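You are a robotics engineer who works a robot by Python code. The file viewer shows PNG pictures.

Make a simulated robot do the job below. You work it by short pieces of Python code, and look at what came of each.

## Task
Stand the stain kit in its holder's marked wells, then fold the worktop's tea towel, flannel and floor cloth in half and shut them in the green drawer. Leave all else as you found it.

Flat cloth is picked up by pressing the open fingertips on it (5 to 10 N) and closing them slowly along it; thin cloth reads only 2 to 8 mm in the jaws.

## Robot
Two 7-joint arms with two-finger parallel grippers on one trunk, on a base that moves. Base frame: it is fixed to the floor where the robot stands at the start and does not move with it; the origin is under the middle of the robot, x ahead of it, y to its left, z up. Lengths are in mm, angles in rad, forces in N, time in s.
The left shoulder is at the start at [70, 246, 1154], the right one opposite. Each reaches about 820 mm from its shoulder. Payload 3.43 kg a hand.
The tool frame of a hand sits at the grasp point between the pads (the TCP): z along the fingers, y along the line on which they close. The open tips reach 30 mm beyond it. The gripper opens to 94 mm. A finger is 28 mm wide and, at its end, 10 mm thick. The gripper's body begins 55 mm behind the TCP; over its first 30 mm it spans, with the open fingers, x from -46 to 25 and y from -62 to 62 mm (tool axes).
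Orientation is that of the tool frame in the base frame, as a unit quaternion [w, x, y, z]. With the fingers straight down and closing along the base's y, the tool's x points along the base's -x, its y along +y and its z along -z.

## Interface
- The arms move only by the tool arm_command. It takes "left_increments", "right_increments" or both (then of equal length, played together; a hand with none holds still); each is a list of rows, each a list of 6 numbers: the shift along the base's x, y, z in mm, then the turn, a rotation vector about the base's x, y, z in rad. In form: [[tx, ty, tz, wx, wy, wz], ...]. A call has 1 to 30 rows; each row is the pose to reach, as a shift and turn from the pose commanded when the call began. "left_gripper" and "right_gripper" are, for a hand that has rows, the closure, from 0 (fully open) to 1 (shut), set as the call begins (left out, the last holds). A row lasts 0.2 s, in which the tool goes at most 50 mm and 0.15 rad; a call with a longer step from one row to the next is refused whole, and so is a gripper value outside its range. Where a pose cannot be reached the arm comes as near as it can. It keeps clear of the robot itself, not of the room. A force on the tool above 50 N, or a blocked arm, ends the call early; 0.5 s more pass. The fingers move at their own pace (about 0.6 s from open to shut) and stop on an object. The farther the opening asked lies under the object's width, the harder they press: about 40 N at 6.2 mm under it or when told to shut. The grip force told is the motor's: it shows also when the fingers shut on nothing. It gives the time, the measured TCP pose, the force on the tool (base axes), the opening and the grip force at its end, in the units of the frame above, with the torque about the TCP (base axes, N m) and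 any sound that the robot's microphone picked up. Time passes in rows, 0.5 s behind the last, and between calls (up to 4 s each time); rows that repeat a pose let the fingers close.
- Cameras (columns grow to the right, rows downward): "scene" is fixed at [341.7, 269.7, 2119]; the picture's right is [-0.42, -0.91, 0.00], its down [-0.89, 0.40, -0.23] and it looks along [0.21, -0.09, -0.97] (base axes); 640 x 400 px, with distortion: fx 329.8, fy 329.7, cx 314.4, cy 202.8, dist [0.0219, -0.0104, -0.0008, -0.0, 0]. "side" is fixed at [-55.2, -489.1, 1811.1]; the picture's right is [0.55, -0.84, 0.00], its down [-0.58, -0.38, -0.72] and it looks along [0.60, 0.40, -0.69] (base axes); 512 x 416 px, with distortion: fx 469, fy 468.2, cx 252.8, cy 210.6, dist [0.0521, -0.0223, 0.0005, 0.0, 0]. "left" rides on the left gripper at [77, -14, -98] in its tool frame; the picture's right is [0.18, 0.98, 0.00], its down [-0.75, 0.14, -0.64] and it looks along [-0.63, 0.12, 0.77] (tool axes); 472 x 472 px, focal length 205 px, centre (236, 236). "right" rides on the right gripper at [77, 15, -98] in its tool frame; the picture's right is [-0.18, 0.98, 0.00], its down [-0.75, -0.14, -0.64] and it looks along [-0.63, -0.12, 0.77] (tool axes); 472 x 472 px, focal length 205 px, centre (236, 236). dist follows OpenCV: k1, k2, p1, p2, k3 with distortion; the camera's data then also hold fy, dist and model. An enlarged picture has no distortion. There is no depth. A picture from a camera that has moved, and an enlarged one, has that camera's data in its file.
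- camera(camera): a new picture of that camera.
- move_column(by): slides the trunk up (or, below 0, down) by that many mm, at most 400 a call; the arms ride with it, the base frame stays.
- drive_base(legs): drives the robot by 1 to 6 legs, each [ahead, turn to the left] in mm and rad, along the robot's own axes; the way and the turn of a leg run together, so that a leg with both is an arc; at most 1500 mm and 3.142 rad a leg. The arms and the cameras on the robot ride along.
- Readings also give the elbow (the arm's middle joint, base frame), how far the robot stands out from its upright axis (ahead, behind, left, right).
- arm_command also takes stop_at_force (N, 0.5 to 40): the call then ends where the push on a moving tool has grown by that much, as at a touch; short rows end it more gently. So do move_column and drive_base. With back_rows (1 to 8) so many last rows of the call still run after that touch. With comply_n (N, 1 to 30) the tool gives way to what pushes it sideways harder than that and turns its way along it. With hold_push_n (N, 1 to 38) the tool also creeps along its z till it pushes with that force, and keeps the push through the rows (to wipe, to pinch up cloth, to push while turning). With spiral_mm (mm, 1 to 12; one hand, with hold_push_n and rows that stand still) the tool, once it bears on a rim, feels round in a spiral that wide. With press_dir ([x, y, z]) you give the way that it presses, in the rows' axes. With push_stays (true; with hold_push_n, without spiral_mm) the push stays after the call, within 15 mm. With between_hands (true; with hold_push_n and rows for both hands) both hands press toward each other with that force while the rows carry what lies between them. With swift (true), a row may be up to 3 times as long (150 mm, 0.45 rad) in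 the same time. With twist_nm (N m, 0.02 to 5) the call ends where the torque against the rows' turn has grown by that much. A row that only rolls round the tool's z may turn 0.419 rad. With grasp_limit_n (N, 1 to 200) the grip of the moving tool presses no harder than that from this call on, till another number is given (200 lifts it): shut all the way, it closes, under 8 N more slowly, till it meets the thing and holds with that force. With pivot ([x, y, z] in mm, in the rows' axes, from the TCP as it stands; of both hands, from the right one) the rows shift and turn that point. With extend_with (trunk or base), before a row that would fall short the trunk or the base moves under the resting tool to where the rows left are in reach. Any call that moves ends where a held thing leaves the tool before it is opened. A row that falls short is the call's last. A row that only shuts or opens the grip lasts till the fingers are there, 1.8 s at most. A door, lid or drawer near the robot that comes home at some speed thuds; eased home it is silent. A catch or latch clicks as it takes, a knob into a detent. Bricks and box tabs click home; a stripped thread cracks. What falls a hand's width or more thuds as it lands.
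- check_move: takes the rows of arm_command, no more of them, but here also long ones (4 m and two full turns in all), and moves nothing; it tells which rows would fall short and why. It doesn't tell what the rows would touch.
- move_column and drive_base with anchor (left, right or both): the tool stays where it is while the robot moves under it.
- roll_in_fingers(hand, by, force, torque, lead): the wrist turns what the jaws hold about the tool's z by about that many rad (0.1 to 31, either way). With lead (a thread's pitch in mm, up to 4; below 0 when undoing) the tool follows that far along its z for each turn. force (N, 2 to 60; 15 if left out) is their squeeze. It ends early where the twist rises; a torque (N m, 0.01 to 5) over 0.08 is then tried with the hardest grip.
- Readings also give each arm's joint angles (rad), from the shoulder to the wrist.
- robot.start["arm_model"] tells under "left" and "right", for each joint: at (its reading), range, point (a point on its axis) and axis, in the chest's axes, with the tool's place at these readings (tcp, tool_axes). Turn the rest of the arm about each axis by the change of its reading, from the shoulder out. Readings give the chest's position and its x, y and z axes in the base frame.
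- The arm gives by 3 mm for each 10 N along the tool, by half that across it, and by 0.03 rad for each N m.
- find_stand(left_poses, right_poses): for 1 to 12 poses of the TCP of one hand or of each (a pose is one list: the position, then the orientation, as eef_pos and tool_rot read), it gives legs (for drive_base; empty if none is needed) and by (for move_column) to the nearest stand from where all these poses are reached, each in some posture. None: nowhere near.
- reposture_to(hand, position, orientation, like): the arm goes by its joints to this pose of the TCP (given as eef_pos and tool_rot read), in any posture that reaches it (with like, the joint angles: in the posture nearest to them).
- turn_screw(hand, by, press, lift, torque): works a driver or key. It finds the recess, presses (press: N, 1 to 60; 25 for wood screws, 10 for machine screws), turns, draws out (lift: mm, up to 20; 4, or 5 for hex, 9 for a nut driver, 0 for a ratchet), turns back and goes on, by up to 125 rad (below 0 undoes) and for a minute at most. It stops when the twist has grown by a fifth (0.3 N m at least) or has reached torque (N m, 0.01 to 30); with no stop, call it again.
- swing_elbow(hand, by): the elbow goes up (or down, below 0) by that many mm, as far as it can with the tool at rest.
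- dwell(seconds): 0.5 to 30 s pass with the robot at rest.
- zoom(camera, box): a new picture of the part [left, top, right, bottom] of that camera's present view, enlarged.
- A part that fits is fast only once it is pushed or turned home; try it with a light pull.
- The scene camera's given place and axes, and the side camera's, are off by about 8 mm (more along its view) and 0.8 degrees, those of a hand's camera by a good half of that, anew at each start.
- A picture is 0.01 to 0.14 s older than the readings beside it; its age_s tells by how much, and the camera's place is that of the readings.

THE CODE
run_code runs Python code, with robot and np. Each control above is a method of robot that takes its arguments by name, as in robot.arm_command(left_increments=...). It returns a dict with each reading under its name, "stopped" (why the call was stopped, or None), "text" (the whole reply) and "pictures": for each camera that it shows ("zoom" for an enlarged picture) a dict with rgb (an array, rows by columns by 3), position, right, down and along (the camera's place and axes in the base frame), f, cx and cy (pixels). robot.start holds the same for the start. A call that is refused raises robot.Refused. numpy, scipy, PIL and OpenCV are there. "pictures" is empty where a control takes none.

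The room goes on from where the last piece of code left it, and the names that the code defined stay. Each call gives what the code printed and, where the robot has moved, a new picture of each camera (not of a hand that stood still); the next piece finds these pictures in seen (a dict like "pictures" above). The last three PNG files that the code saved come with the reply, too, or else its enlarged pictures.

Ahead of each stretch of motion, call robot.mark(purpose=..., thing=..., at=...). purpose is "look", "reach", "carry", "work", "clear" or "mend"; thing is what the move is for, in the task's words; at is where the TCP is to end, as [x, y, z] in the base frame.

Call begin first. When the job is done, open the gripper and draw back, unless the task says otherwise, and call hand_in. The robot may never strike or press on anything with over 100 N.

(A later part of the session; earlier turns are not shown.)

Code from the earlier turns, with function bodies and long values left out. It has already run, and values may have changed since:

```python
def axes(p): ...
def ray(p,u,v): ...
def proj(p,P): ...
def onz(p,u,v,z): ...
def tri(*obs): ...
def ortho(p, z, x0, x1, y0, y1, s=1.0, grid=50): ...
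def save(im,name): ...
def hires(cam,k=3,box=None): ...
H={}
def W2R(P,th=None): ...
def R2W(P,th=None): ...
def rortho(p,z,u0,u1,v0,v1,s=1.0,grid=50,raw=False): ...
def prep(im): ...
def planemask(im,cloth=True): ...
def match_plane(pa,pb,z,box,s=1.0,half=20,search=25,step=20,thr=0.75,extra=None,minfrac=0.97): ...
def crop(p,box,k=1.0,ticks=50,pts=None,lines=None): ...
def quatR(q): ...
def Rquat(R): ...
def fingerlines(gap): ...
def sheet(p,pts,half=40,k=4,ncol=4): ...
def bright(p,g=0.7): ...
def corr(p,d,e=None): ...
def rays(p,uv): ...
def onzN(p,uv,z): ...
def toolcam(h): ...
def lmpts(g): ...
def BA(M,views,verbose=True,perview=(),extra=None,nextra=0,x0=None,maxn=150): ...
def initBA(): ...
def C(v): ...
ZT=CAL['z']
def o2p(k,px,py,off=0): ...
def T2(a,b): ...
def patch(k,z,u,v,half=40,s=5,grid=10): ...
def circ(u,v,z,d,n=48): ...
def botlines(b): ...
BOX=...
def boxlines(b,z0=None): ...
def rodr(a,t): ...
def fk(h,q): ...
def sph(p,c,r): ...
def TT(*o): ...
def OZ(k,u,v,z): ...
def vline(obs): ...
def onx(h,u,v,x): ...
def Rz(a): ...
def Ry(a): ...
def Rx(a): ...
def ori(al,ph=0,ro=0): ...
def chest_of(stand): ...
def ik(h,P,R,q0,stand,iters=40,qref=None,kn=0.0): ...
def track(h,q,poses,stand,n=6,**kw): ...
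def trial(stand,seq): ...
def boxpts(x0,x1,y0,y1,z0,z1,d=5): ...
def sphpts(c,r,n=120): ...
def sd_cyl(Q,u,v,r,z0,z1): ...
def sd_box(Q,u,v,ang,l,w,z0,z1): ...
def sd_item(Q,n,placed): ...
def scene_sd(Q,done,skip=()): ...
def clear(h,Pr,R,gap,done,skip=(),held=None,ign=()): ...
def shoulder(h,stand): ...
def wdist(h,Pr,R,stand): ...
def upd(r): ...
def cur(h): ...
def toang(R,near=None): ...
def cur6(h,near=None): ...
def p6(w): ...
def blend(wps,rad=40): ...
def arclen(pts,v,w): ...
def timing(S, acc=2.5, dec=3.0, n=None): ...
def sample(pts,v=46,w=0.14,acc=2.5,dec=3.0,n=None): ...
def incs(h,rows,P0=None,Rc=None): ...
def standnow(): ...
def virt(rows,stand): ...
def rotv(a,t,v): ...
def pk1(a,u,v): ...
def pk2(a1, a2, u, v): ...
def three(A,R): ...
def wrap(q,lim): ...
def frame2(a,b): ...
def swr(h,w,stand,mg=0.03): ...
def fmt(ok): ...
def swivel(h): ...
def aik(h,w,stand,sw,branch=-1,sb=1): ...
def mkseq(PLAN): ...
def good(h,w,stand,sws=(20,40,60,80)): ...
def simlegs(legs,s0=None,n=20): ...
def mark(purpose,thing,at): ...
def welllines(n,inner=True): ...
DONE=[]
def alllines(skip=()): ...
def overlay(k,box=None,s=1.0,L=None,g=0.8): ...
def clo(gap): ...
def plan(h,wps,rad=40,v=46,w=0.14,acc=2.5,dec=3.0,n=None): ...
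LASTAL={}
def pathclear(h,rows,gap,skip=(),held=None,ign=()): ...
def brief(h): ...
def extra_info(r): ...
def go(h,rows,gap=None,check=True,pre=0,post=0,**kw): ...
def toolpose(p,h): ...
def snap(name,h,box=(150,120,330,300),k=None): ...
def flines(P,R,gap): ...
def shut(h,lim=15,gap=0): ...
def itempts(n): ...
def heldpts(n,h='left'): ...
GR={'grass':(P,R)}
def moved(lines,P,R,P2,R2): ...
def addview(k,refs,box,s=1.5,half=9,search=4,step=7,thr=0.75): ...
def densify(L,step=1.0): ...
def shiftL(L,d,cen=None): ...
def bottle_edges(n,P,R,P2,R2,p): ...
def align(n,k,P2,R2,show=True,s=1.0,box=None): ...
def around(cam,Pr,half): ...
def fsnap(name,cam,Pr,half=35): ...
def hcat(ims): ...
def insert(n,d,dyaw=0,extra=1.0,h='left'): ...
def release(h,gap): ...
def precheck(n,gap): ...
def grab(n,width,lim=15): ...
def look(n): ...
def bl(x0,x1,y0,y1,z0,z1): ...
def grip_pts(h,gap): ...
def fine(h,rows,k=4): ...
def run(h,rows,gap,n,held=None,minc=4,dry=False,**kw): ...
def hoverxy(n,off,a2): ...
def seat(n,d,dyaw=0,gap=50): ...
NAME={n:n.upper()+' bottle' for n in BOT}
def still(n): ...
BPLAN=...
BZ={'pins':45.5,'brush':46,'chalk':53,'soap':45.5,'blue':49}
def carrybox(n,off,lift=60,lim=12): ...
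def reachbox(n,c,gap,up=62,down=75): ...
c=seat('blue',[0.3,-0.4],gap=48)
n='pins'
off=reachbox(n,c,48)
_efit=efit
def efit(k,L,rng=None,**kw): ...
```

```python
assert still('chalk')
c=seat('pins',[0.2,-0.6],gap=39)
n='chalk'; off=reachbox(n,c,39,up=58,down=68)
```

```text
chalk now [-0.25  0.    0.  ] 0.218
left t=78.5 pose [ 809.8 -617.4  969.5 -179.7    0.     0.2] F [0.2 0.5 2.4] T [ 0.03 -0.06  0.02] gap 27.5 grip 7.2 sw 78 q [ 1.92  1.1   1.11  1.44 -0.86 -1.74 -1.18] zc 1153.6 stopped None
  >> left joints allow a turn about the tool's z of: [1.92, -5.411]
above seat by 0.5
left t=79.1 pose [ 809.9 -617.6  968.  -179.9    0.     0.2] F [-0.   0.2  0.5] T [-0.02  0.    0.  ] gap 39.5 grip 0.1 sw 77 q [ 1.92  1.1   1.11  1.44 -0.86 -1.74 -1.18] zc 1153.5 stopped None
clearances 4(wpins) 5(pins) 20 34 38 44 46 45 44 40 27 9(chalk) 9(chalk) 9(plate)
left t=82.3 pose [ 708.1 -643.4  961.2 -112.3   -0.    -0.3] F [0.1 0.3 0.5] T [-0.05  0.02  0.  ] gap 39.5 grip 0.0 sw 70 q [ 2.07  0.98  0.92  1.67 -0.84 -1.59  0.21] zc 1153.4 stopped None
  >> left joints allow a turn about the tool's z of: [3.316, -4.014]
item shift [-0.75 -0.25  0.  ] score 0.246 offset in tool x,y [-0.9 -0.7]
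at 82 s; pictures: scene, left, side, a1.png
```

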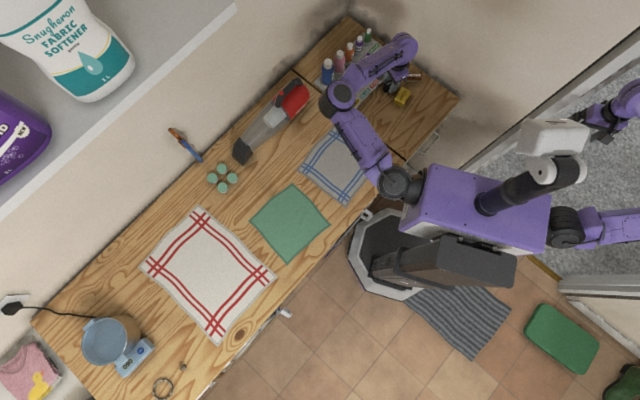

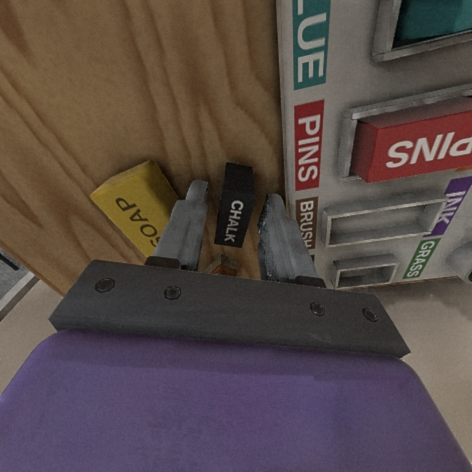

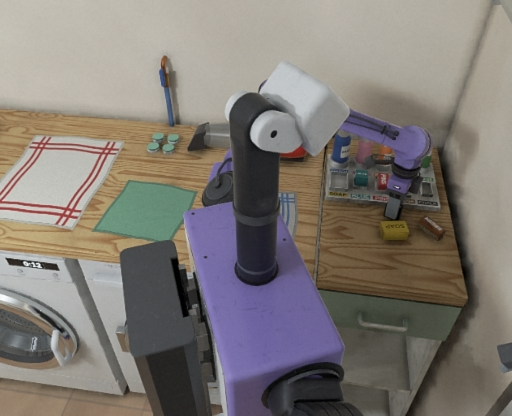

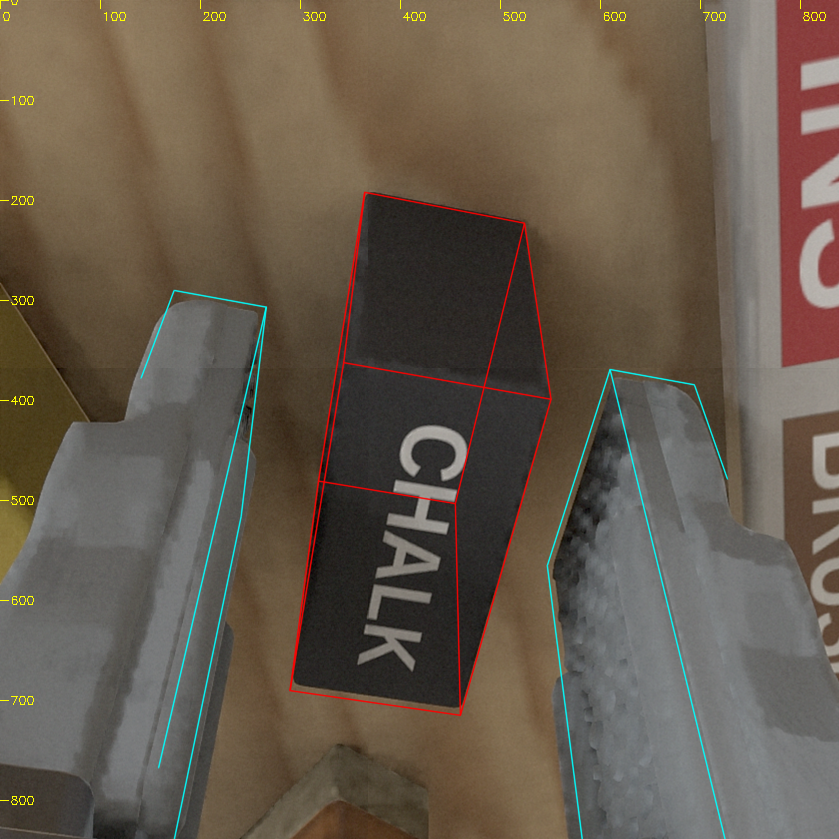

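```python
carrybox('chalk',[-0.3,0],lift=58)
```

```text
left t=84.1 pose [ 708.2 -643.4  961.7 -112.3   -0.    -0.3] F [-0.2  0.1  0.7] T [0.   0.01 0.  ] gap 19.4 grip 10.8 sw 70 q [ 2.07  0.98  0.92  1.67 -0.84 -1.59  0.21] zc 1153.4 stopped None
  >> left_mean force: [-0.02, -0.05, 0.69]
  >> right_mean force: [0.2, -0.12, -0.16]
  >> left joints allow a turn about the tool's z of: [3.316, -4.014]
clearances 1(table) 13(table) 26 39 32 30 30 30 31 31 26 12(wchalk) 6(wchalk)
left t=87.3 pose [ 810.  -737.6  996.  -179.9    0.1    0.1] F [-0.2 -0.2  0.5] T [0.04 0.   0.  ] gap 19.3 grip 10.9 sw 73 q [ 1.78  0.6   1.19  0.78 -0.68 -1.83 -1.3 ] zc 1153.0 stopped None
  >> left joints allow a turn about the tool's z of: [1.745, -4.712]
g3 well [-1.    0.75] 0.143 item [-0.75 -0.5   1.  ] 0.171 -> move [1.3 0.6] yaw -1.4
s3 well [ 0.5 -0.5] 0.173 item [ 1.5  -0.75  1.  ] 0.144 -> move [ 0.5 -0.4] yaw -1.4
at 87 s; pictures: scene, left, side, a1.png
```

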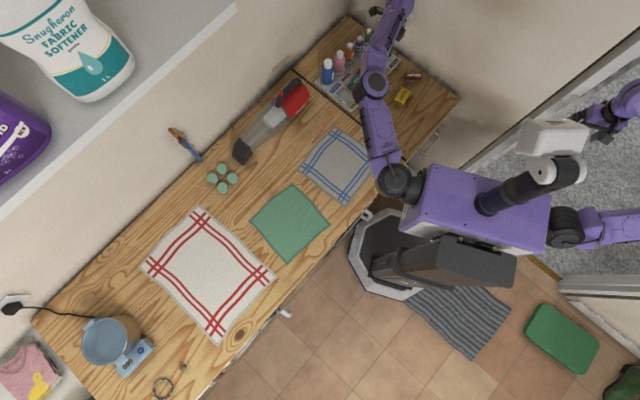

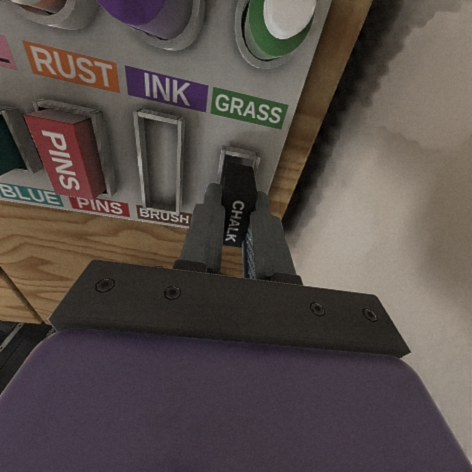

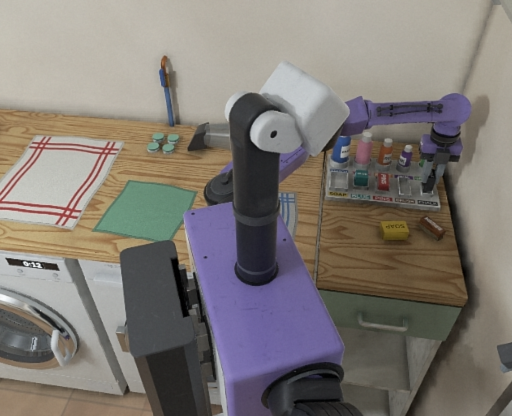

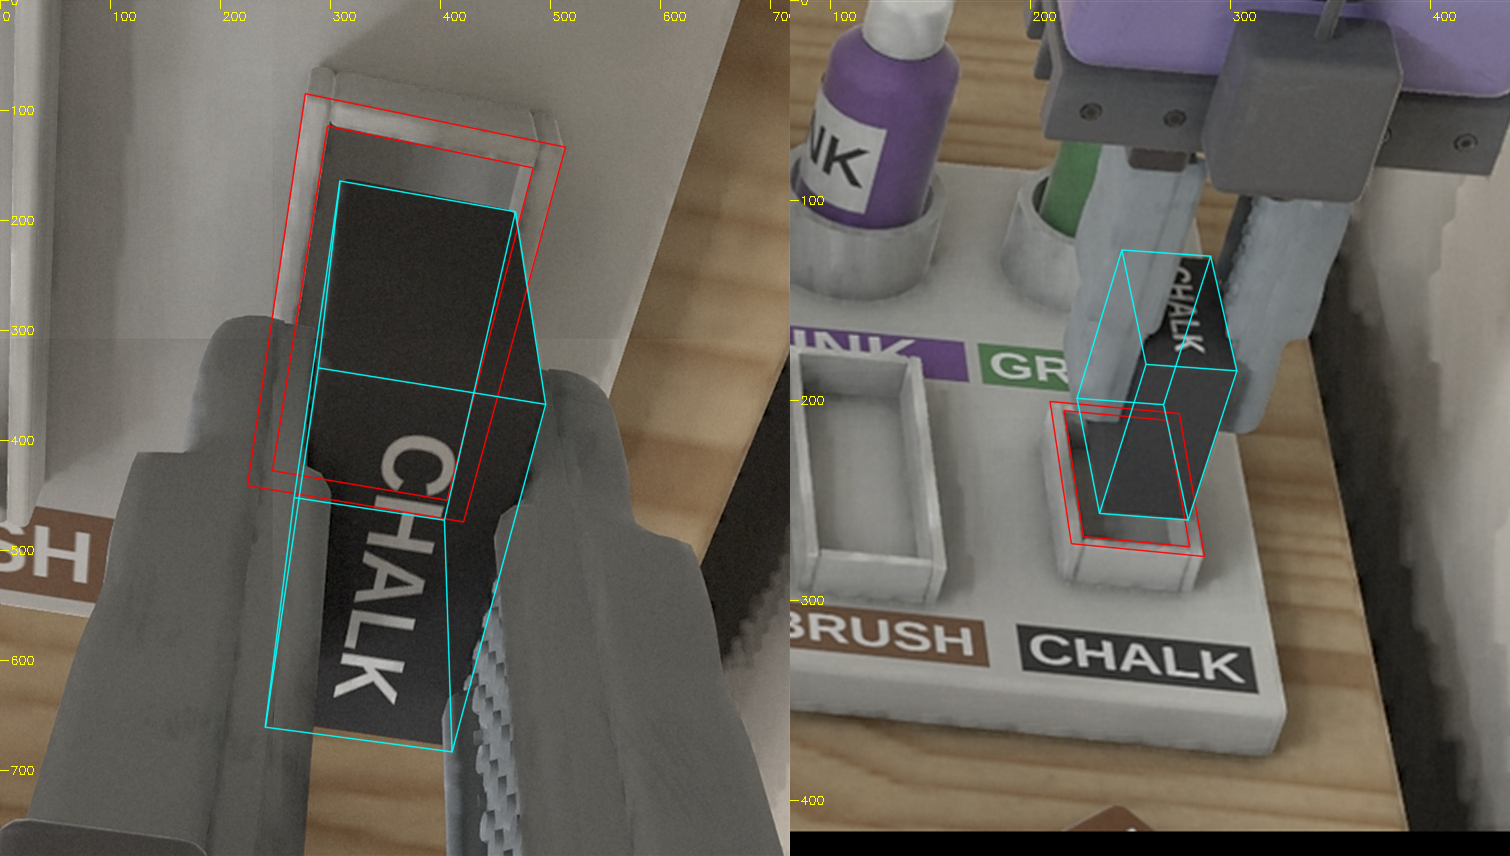

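```python
assert still('brush')
c=seat('chalk',[0.8,0.1],dyaw=-0.4,gap=38)
n='brush'; off=reachbox(n,c,38,up=58,down=78)
```

```text
brush now [0.75 0.75 0.  ] 0.13
left t=88.5 pose [ 810.7 -738.   977.8 -180.2    0.     0.2] F [ 0.2 -0.3  1.1] T [0.01 0.01 0.02] gap 19.3 grip 11.0 sw 74 q [ 1.74  0.61  1.23  0.78 -0.73 -1.8  -1.32] zc 1152.7 stopped None
  >> left joints allow a turn about the tool's z of: [1.745, -4.712]
above seat by 0.4
left t=89.1 pose [ 810.9 -738.1  976.4 -180.3    0.     0.2] F [ 0.3 -0.   0.5] T [-0.02  0.05  0.  ] gap 38.3 grip 0.0 sw 74 q [ 1.74  0.61  1.23  0.78 -0.74 -1.8  -1.32] zc 1152.7 stopped None
clearances 8(chalk) 8(chalk) 20 29 27 26 26 27 12(brush) 8(brush) 8(brush)
left t=91.7 pose [ 663.9 -739.5  954.4 -138.7   -0.2   -0.4] F [-0.4  0.2  0.8] T [-0.01 -0.03  0.  ] gap 38.3 grip 0.0 sw 66 q [ 1.89  0.64  1.04  1.34 -0.76 -1.58 -0.23] zc 1153.3 stopped None
  >> left joints allow a turn about the tool's z of: [2.967, -4.189]
item shift [-2.75 -0.25  0.  ] score 0.177 offset in tool x,y [-2.8 -1.4]
at 92 s; pictures: scene, left, side, a1.png
```

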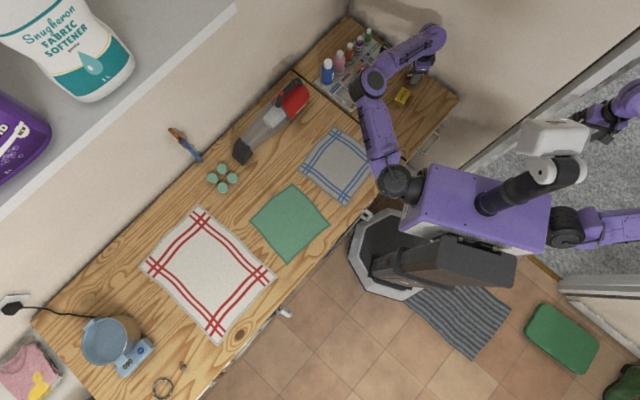

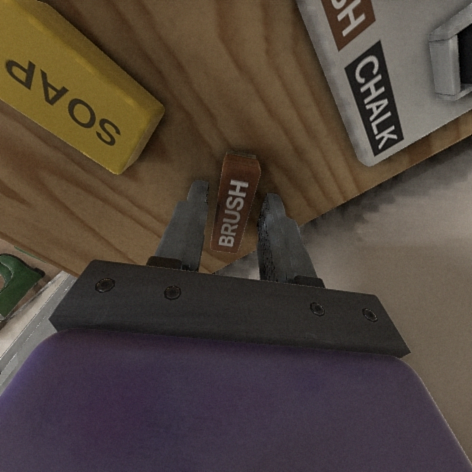

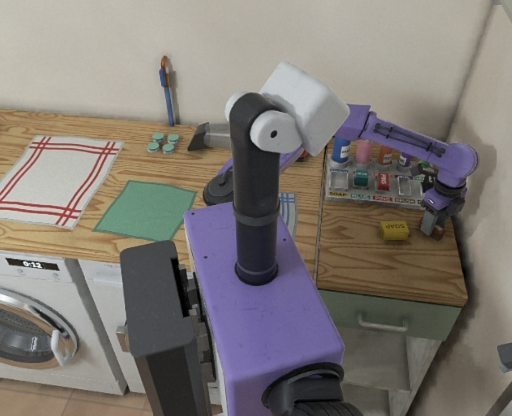

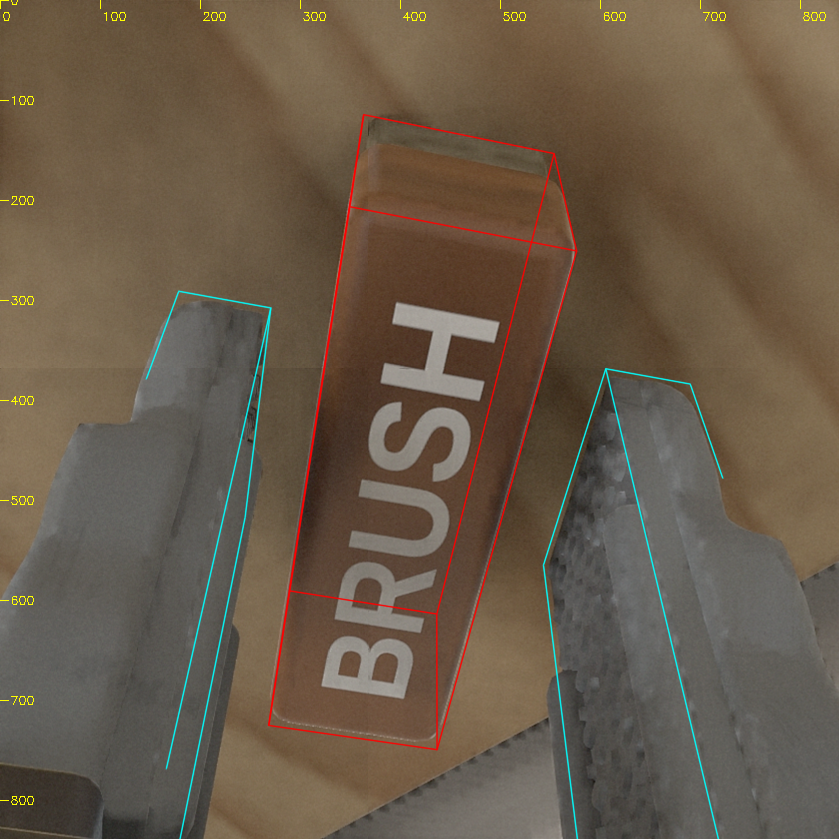

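```python
carrybox('brush',[-1.8,0],lift=72,lim=14)
```

```text
left t=93.3 pose [ 663.8 -739.6  953.8 -138.7   -0.2   -0.4] F [ 0.1 -0.2  0.2] T [-0.01  0.05  0.  ] gap 21.4 grip 11.7 sw 66 q [ 1.89  0.64  1.04  1.34 -0.76 -1.58 -0.23] zc 1153.3 stopped None
  >> left_mean force: [0.15, -0.17, 0.51]
  >> right_mean force: [0.43, -0.37, -0.33]
  >> left joints allow a turn about the tool's z of: [2.967, -4.189]
clearances 2(table) 13(table) 27 33 32 25 25 29 12(wbrush) 6(wbrush)
left t=96.0 pose [ 812.3 -677.2  988.6 -179.9    0.2   -0. ] F [0.3 0.1 0. ] T [-0.04  0.04  0.01] gap 21.4 grip 11.4 sw 76 q [ 1.85  0.87  1.18  1.16 -0.77 -1.8  -1.22] zc 1152.9 stopped None
  >> left joints allow a turn about the tool's z of: [1.92, -5.061]
g3 well [ 1.5  -1.25] 0.130 item [-2.5   0.75  0.  ] 0.141 -> move [ 3.2 -2.6] yaw -0.1
s3 well [ 1.  -0.5] 0.162 item [ 2.75 -2.5  -3.  ] 0.146 -> move [-2.6  1.4] yaw 2.9
at 96 s; pictures: scene, left, side, a1.png
```

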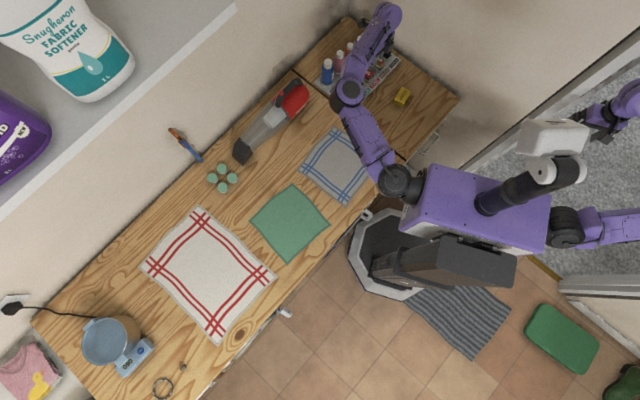

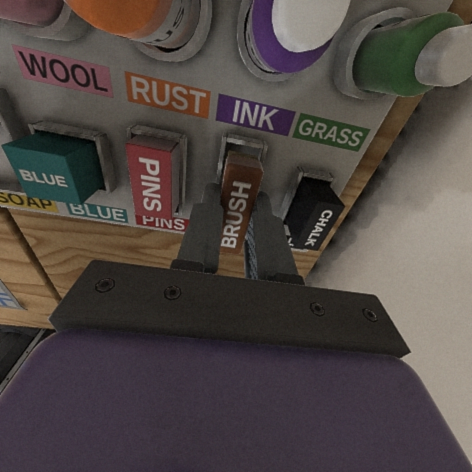

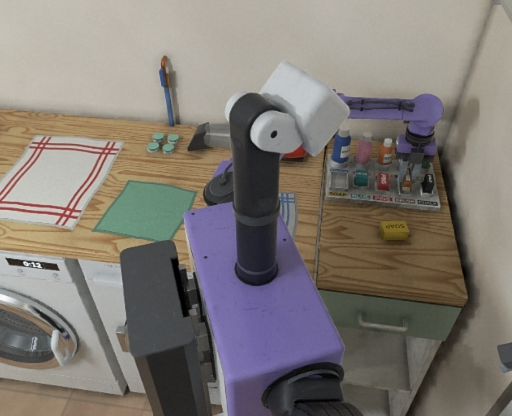

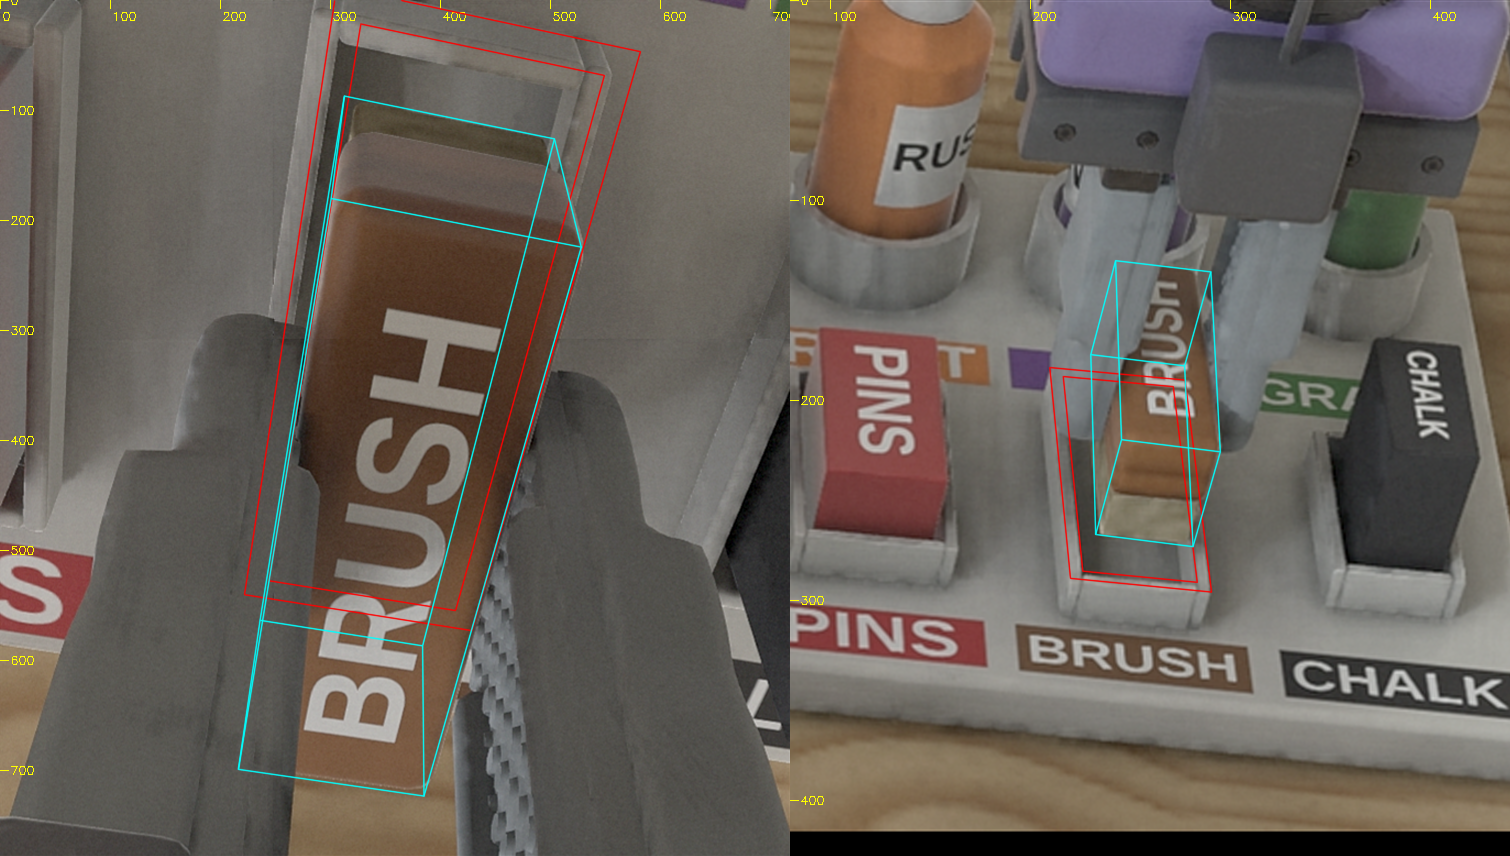

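```python
P2,R2=snap('g3','left',(175,115,295,265),6); P,R=GR['brush']; fsnap('s3','side',[811,-678,950],half=24)
print(P2, cur6('left',-180))
def brushL(du,dv):
    u,v=P2[0]+du,P2[1]+dv; z0=P2[2]-(P[2]-ZT)
    return [(l,(0,255,255)) for l in boxlines([u,v,0,66,20,z0+11],z0)[1:2]]+[(l,(255,255,0)) for l in boxlines([u,v,0,68,22,z0+28],z0+12)[:2]]
i1=overlay('g3',L=shiftL(welllines('brush'),[-1,0.6])+brushL(-1.8,0),s=1.15,g=0.6)
i2=overlay('s3',L=shiftL(welllines('brush'),[0.75,-0.35])+brushL(-0.1,-1.0),s=2.5,box=[150,0,370,416],g=0.6)
i3=overlay('s3',L=[],s=2.5,box=[170,0,350,416],g=0.6)
save(hcat([i1,i2,i3]),'a1.png')
```

```text
[ 812.74 -676.92  988.61] [ 812.28 -677.21  988.6  -179.86    0.22   -0.05]
at 96 s; pictures: a1.png
```

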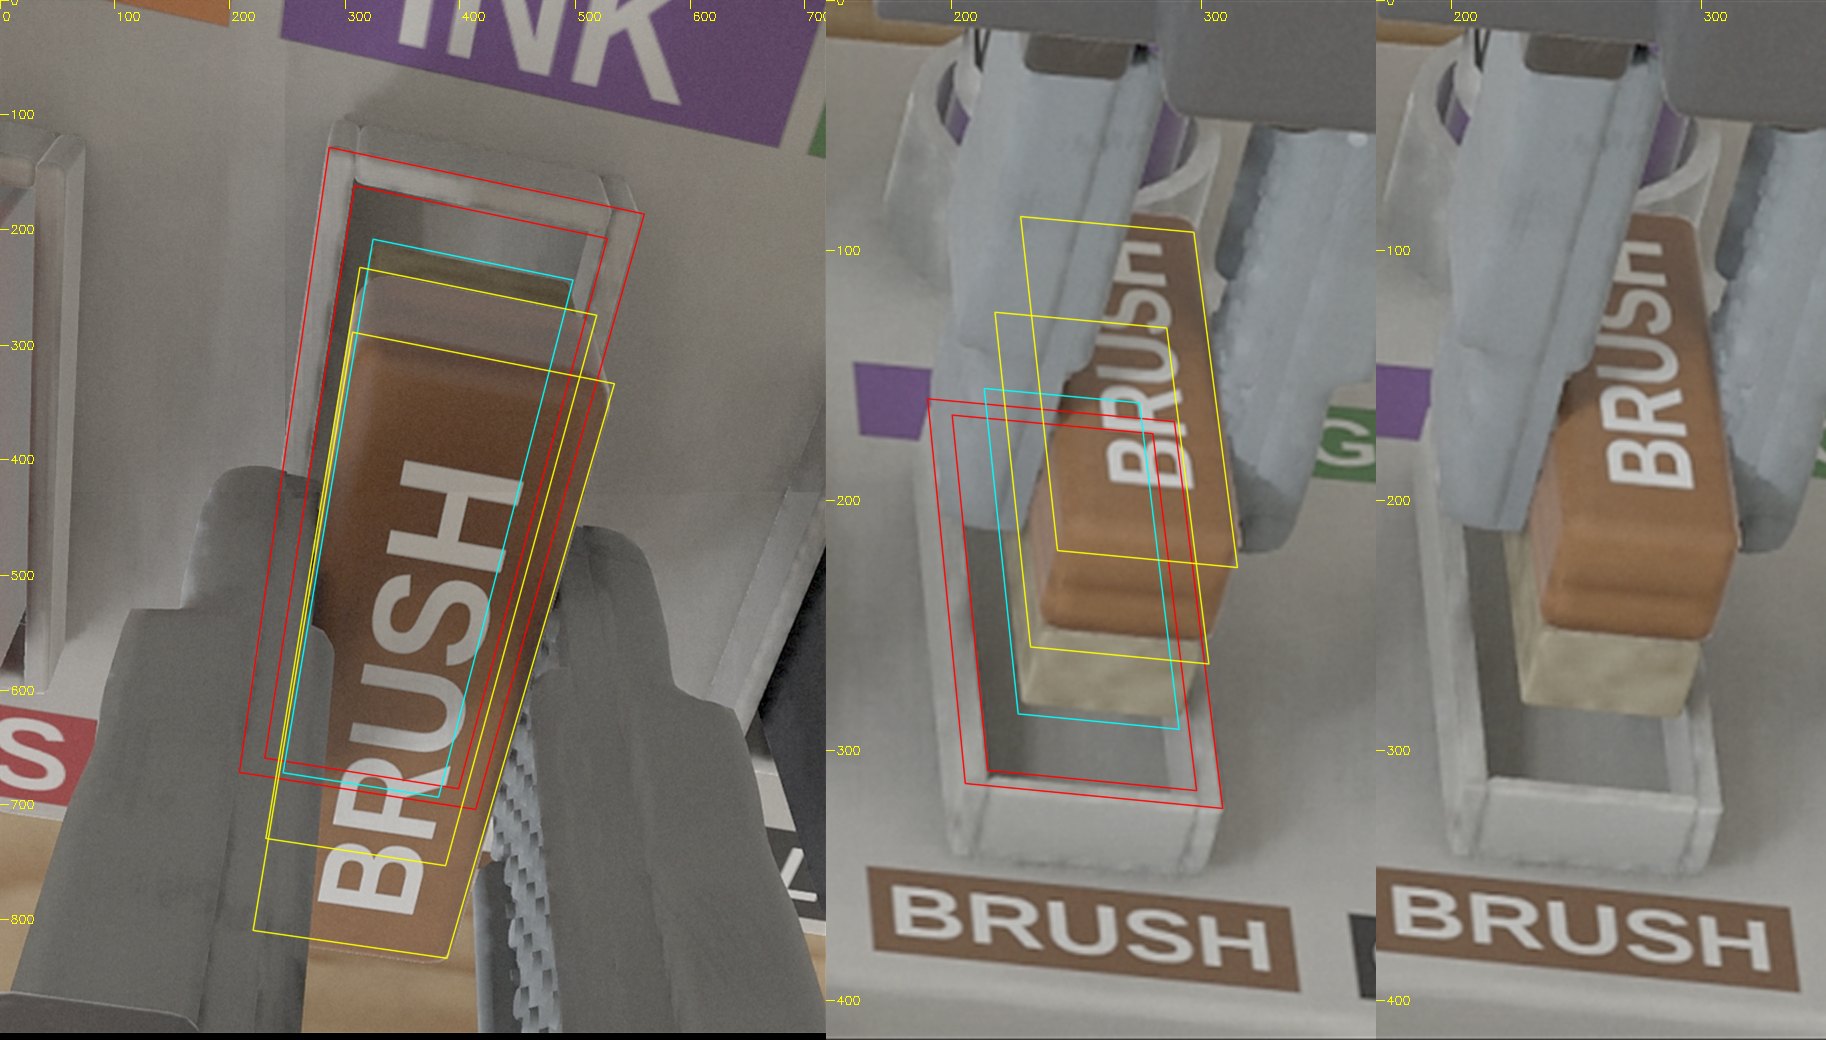

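```python
insert('brush',[-0.5,-0.4],extra=1.2)
```

```text
left t=97.8 pose [ 811.5 -678.   969.9 -179.9    0.2   -0. ] F [0.3 0.3 1.1] T [-0.01  0.05  0.03] gap 21.4 grip 11.6 sw 75 q [ 1.83  0.87  1.17  1.16 -0.8  -1.74 -1.23] zc 1152.9 stopped stopped in row 4 (left hand): the force on the tool changed by as much as was asked; the commanded pose now lies on the row's line, as far along as the tool got
  >> left joints allow a turn about the tool's z of: [1.92, -5.061]
  >> stopped in row 4 (left hand): the force on the tool changed by as much as was asked; the commanded pose now lies on the row's line, as far along as the tool got
above seat by 0.5
at 98 s; pictures: scene, left, side
```

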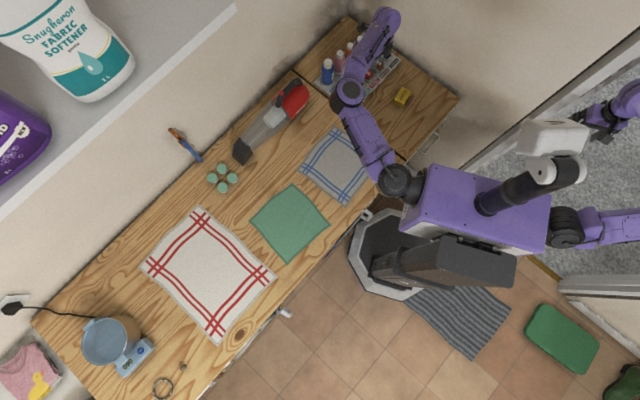

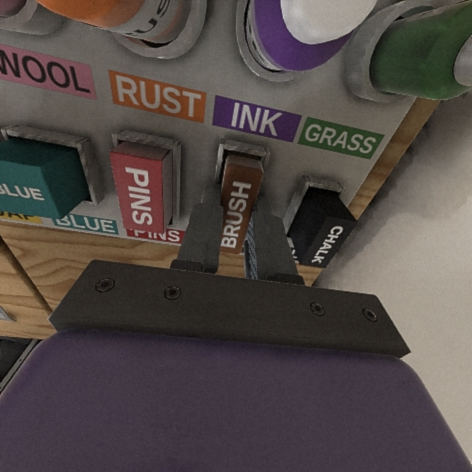

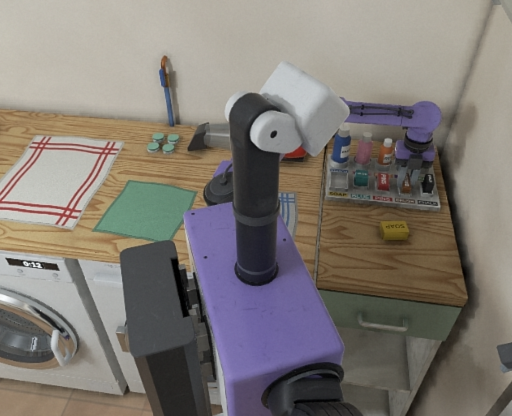

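```python
assert still('soap')
c=cur6('left',LASTAL['left']); mark('clear',NAME['brush'],c[:3]+[0,0,55]); release('left',36); DONE.append('brush')
run('left',plan('left',[(c[0],c[1],c[2]+52,c[3],0)],acc=1.5,dec=1.5),36,'brush',minc=3)
n='soap'; a1,a2,wd=BPLAN[n]; u,v=BOX[n][:2]; zg=ZT+BZ[n]
rows=plan('left',[(u,v,zg+70,a1,0),(u,v,zg,a1,0)],rad=38,dec=4)
mark('reach',NAME[n],rows[-1]); run('left',rows,82,n,dry=True); go('left',rows,gap=82); off=precheck(n,82)
```

```text
soap now [ 1.25 -0.25  0.  ] 0.158
left t=98.3 pose [ 811.5 -678.3  969.6 -179.9    0.2   -0. ] F [ 0.4 -0.1  0.9] T [-0.02  0.06  0.02] gap 36.2 grip 0.2 sw 75 q [ 1.83  0.87  1.17  1.16 -0.8  -1.74 -1.24] zc 1152.9 stopped None
clearances 6(brush) 9(brush) 26
left t=99.4 pose [ 811.9 -677.3 1022.3 -179.9   -0.2    0.2] F [ 0.3  0.1 -0.2] T [-0.04  0.04 -0.01] gap 36.2 grip 0.2 sw 76 q [ 1.93  0.87  1.15  1.15 -0.72 -1.86 -1.19] zc 1152.9 stopped None
  >> left joints allow a turn about the tool's z of: [1.92, -5.061]
clearances 24 24 26 48 55 32 11(soap) 9(soap) 9(soap)
left t=101.6 pose [ 641.5 -642.   952.9 -169.5    0.3   -0.1] F [0.1 0.1 0.5] T [-0.02  0.03 -0.01] gap 82.2 grip 0.0 sw 74 q [ 1.98  0.97  1.05  1.83 -0.91 -1.6  -0.57] zc 1152.9 stopped None
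  >> left joints allow a turn about the tool's z of: [2.618, -4.887]
item shift [-2.25  0.25  0.  ] score 0.098 offset in tool x,y [-2.3 -0.1]
at 102 s; pictures: scene, left, side, a1.png
```

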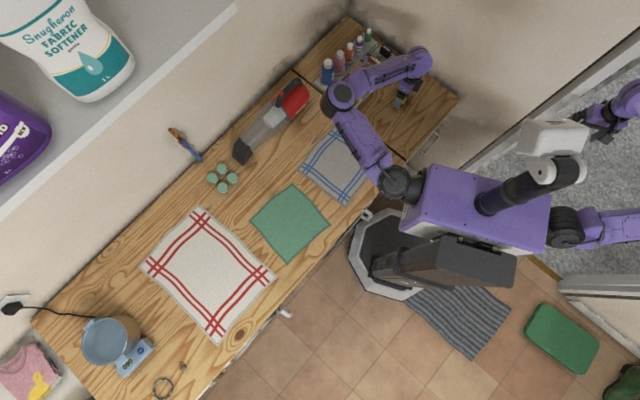

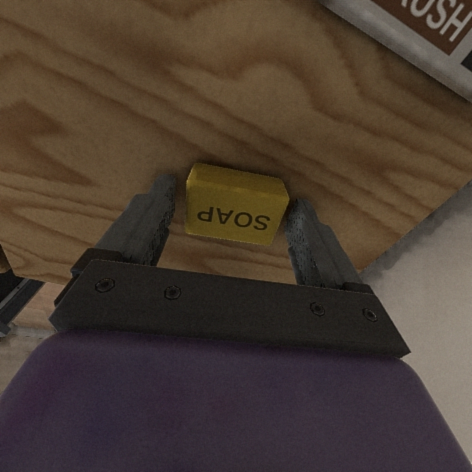

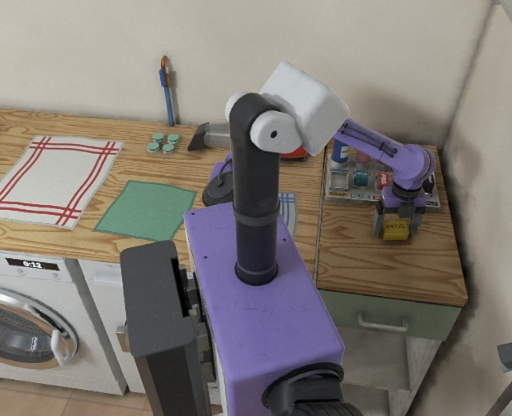

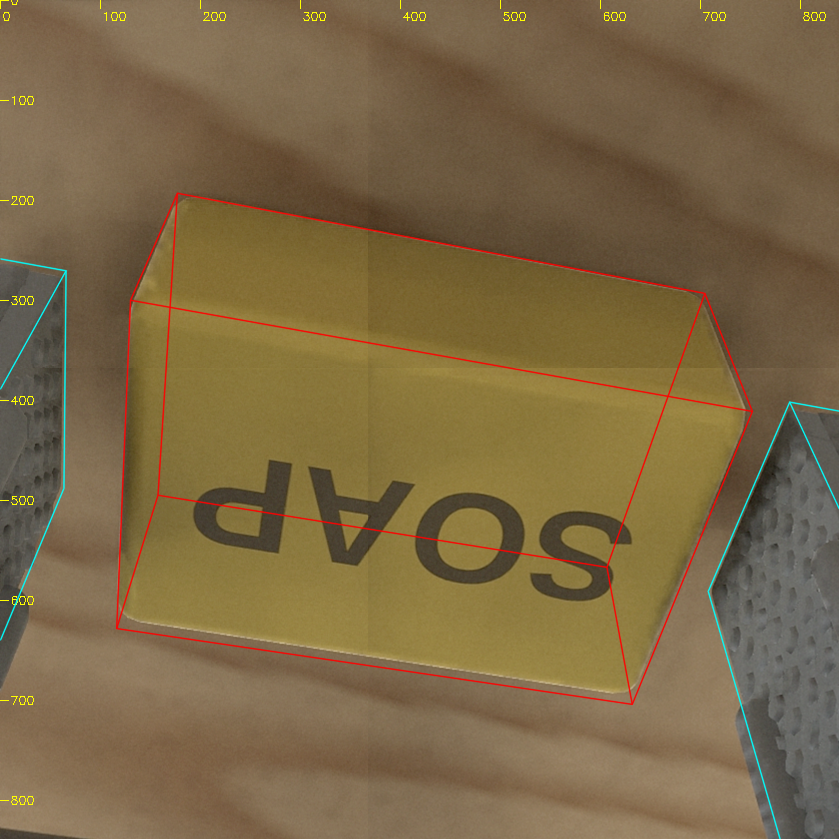

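```python
carrybox('soap',[-1.5,0],lift=80,lim=18)
```

```text
left t=103.2 pose [ 641.8 -642.6  953.2 -169.5    0.3   -0.2] F [0.2 0.  0.9] T [-0.02  0.05 -0.02] gap 63.5 grip 15.5 sw 74 q [ 1.98  0.97  1.05  1.83 -0.91 -1.61 -0.58] zc 1152.9 stopped None
  >> left_mean force: [0.17, -0.02, 0.61]
  >> right_mean force: [0.17, -0.28, -0.35]
  >> left joints allow a turn about the tool's z of: [2.618, -4.887]
clearances 2(table) 14(table) 41 71 71 63 51 35 24 22 21 20 21 12(wsoap) 6(wsoap)
left t=106.6 pose [ 811.  -494.7  987.8  -90.    -0.3    0.2] F [-0.2 -0.1 -0.2] T [0.03 0.   0.02] gap 63.4 grip 15.1 sw 90 q [ 2.43  1.53  0.76  1.81 -0.89 -1.97  0.47] zc 1153.3 stopped None
  >> left joints allow a turn about the tool's z of: [3.491, -2.443]
g3 well [-0.25 -0.25] 0.132 item [ 0.25 -1.    0.  ] 0.129 -> move [-0.3 -0.8] yaw -0.0
s3 well [1.   0.75] 0.207 item [-2.5  -1.25  0.  ] 0.250 -> move [3.7 0.4] yaw -0.0
at 107 s; pictures: scene, left, side, a1.png
```

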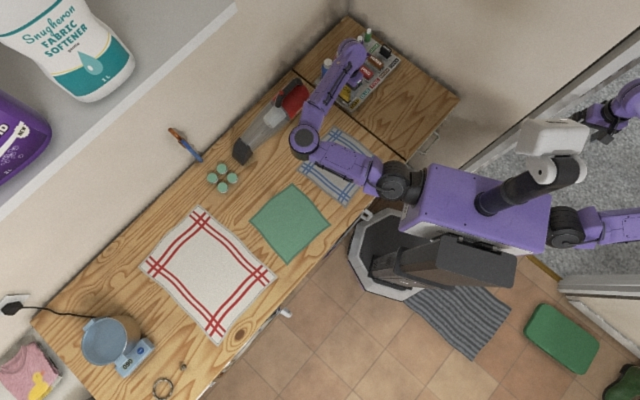

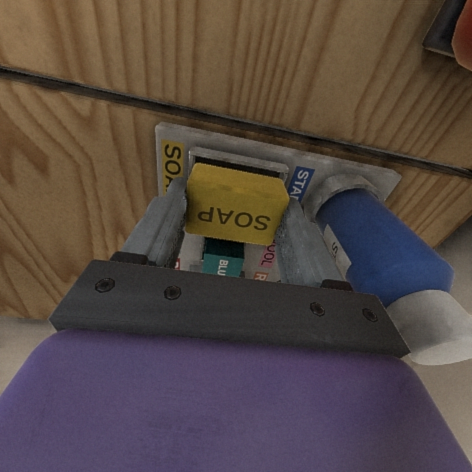

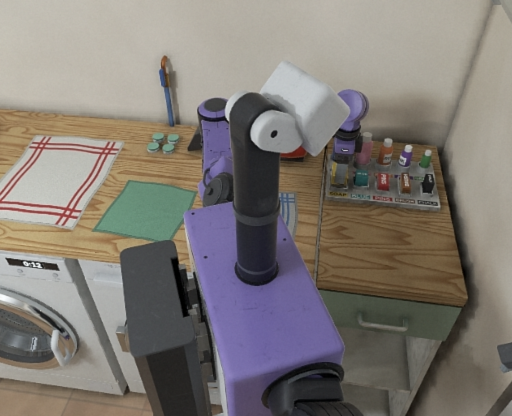

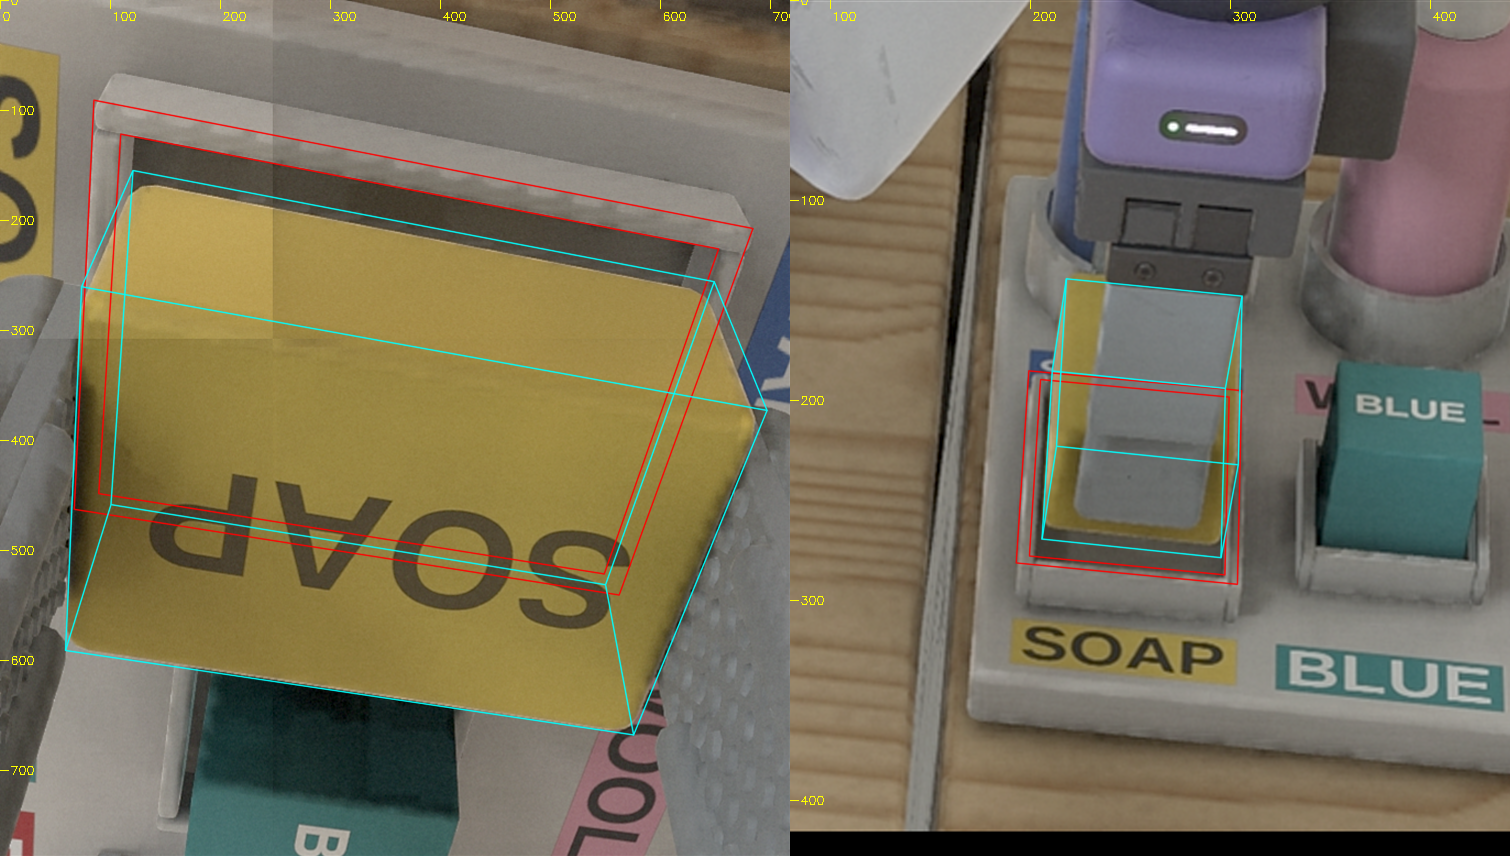

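```python
c=seat('soap',[0,0],gap=73)
H['side5']=hires('side',4,[290,260,480,416]); H['right5']=hires('right',3,[300,0,472,230]); H['scene5']=hires('scene',4,[120,110,400,360])
save(crop(H['side5'],[0,0,H['side5']['rgb'].shape[1],H['side5']['rgb'].shape[0]],1.5),'a1.png')
save(crop(H['right5'],[0,0,H['right5']['rgb'].shape[1],H['right5']['rgb'].shape[0]],1.5),'b1.png')
save(rortho(C('scene5'),ZT+2,450,960,-430,560,s=1.6,grid=50),'c1.png')
```

```text
left t=107.9 pose [ 811.  -493.8  969.5  -90.    -0.1    0.4] F [1.9 1.3 3.5] T [ 0.02  0.02 -0.01] gap 63.4 grip 15.2 sw 89 q [ 2.41  1.54  0.74  1.81 -0.94 -1.91  0.43] zc 1153.4 stopped None
  >> left joints allow a turn about the tool's z of: [3.316, -2.443]
above seat by 0.8
left t=108.9 pose [ 811.1 -494.2  969.2  -90.1   -0.3    0.1] F [-0.1 -0.5  0.6] T [0.06 0.01 0.  ] gap 73.4 grip 0.1 sw 89 q [ 2.41  1.54  0.74  1.81 -0.94 -1.91  0.43] zc 1153.3 stopped None
at 109 s; pictures: scene, left, side, a1.png, b1.png, c1.png
```

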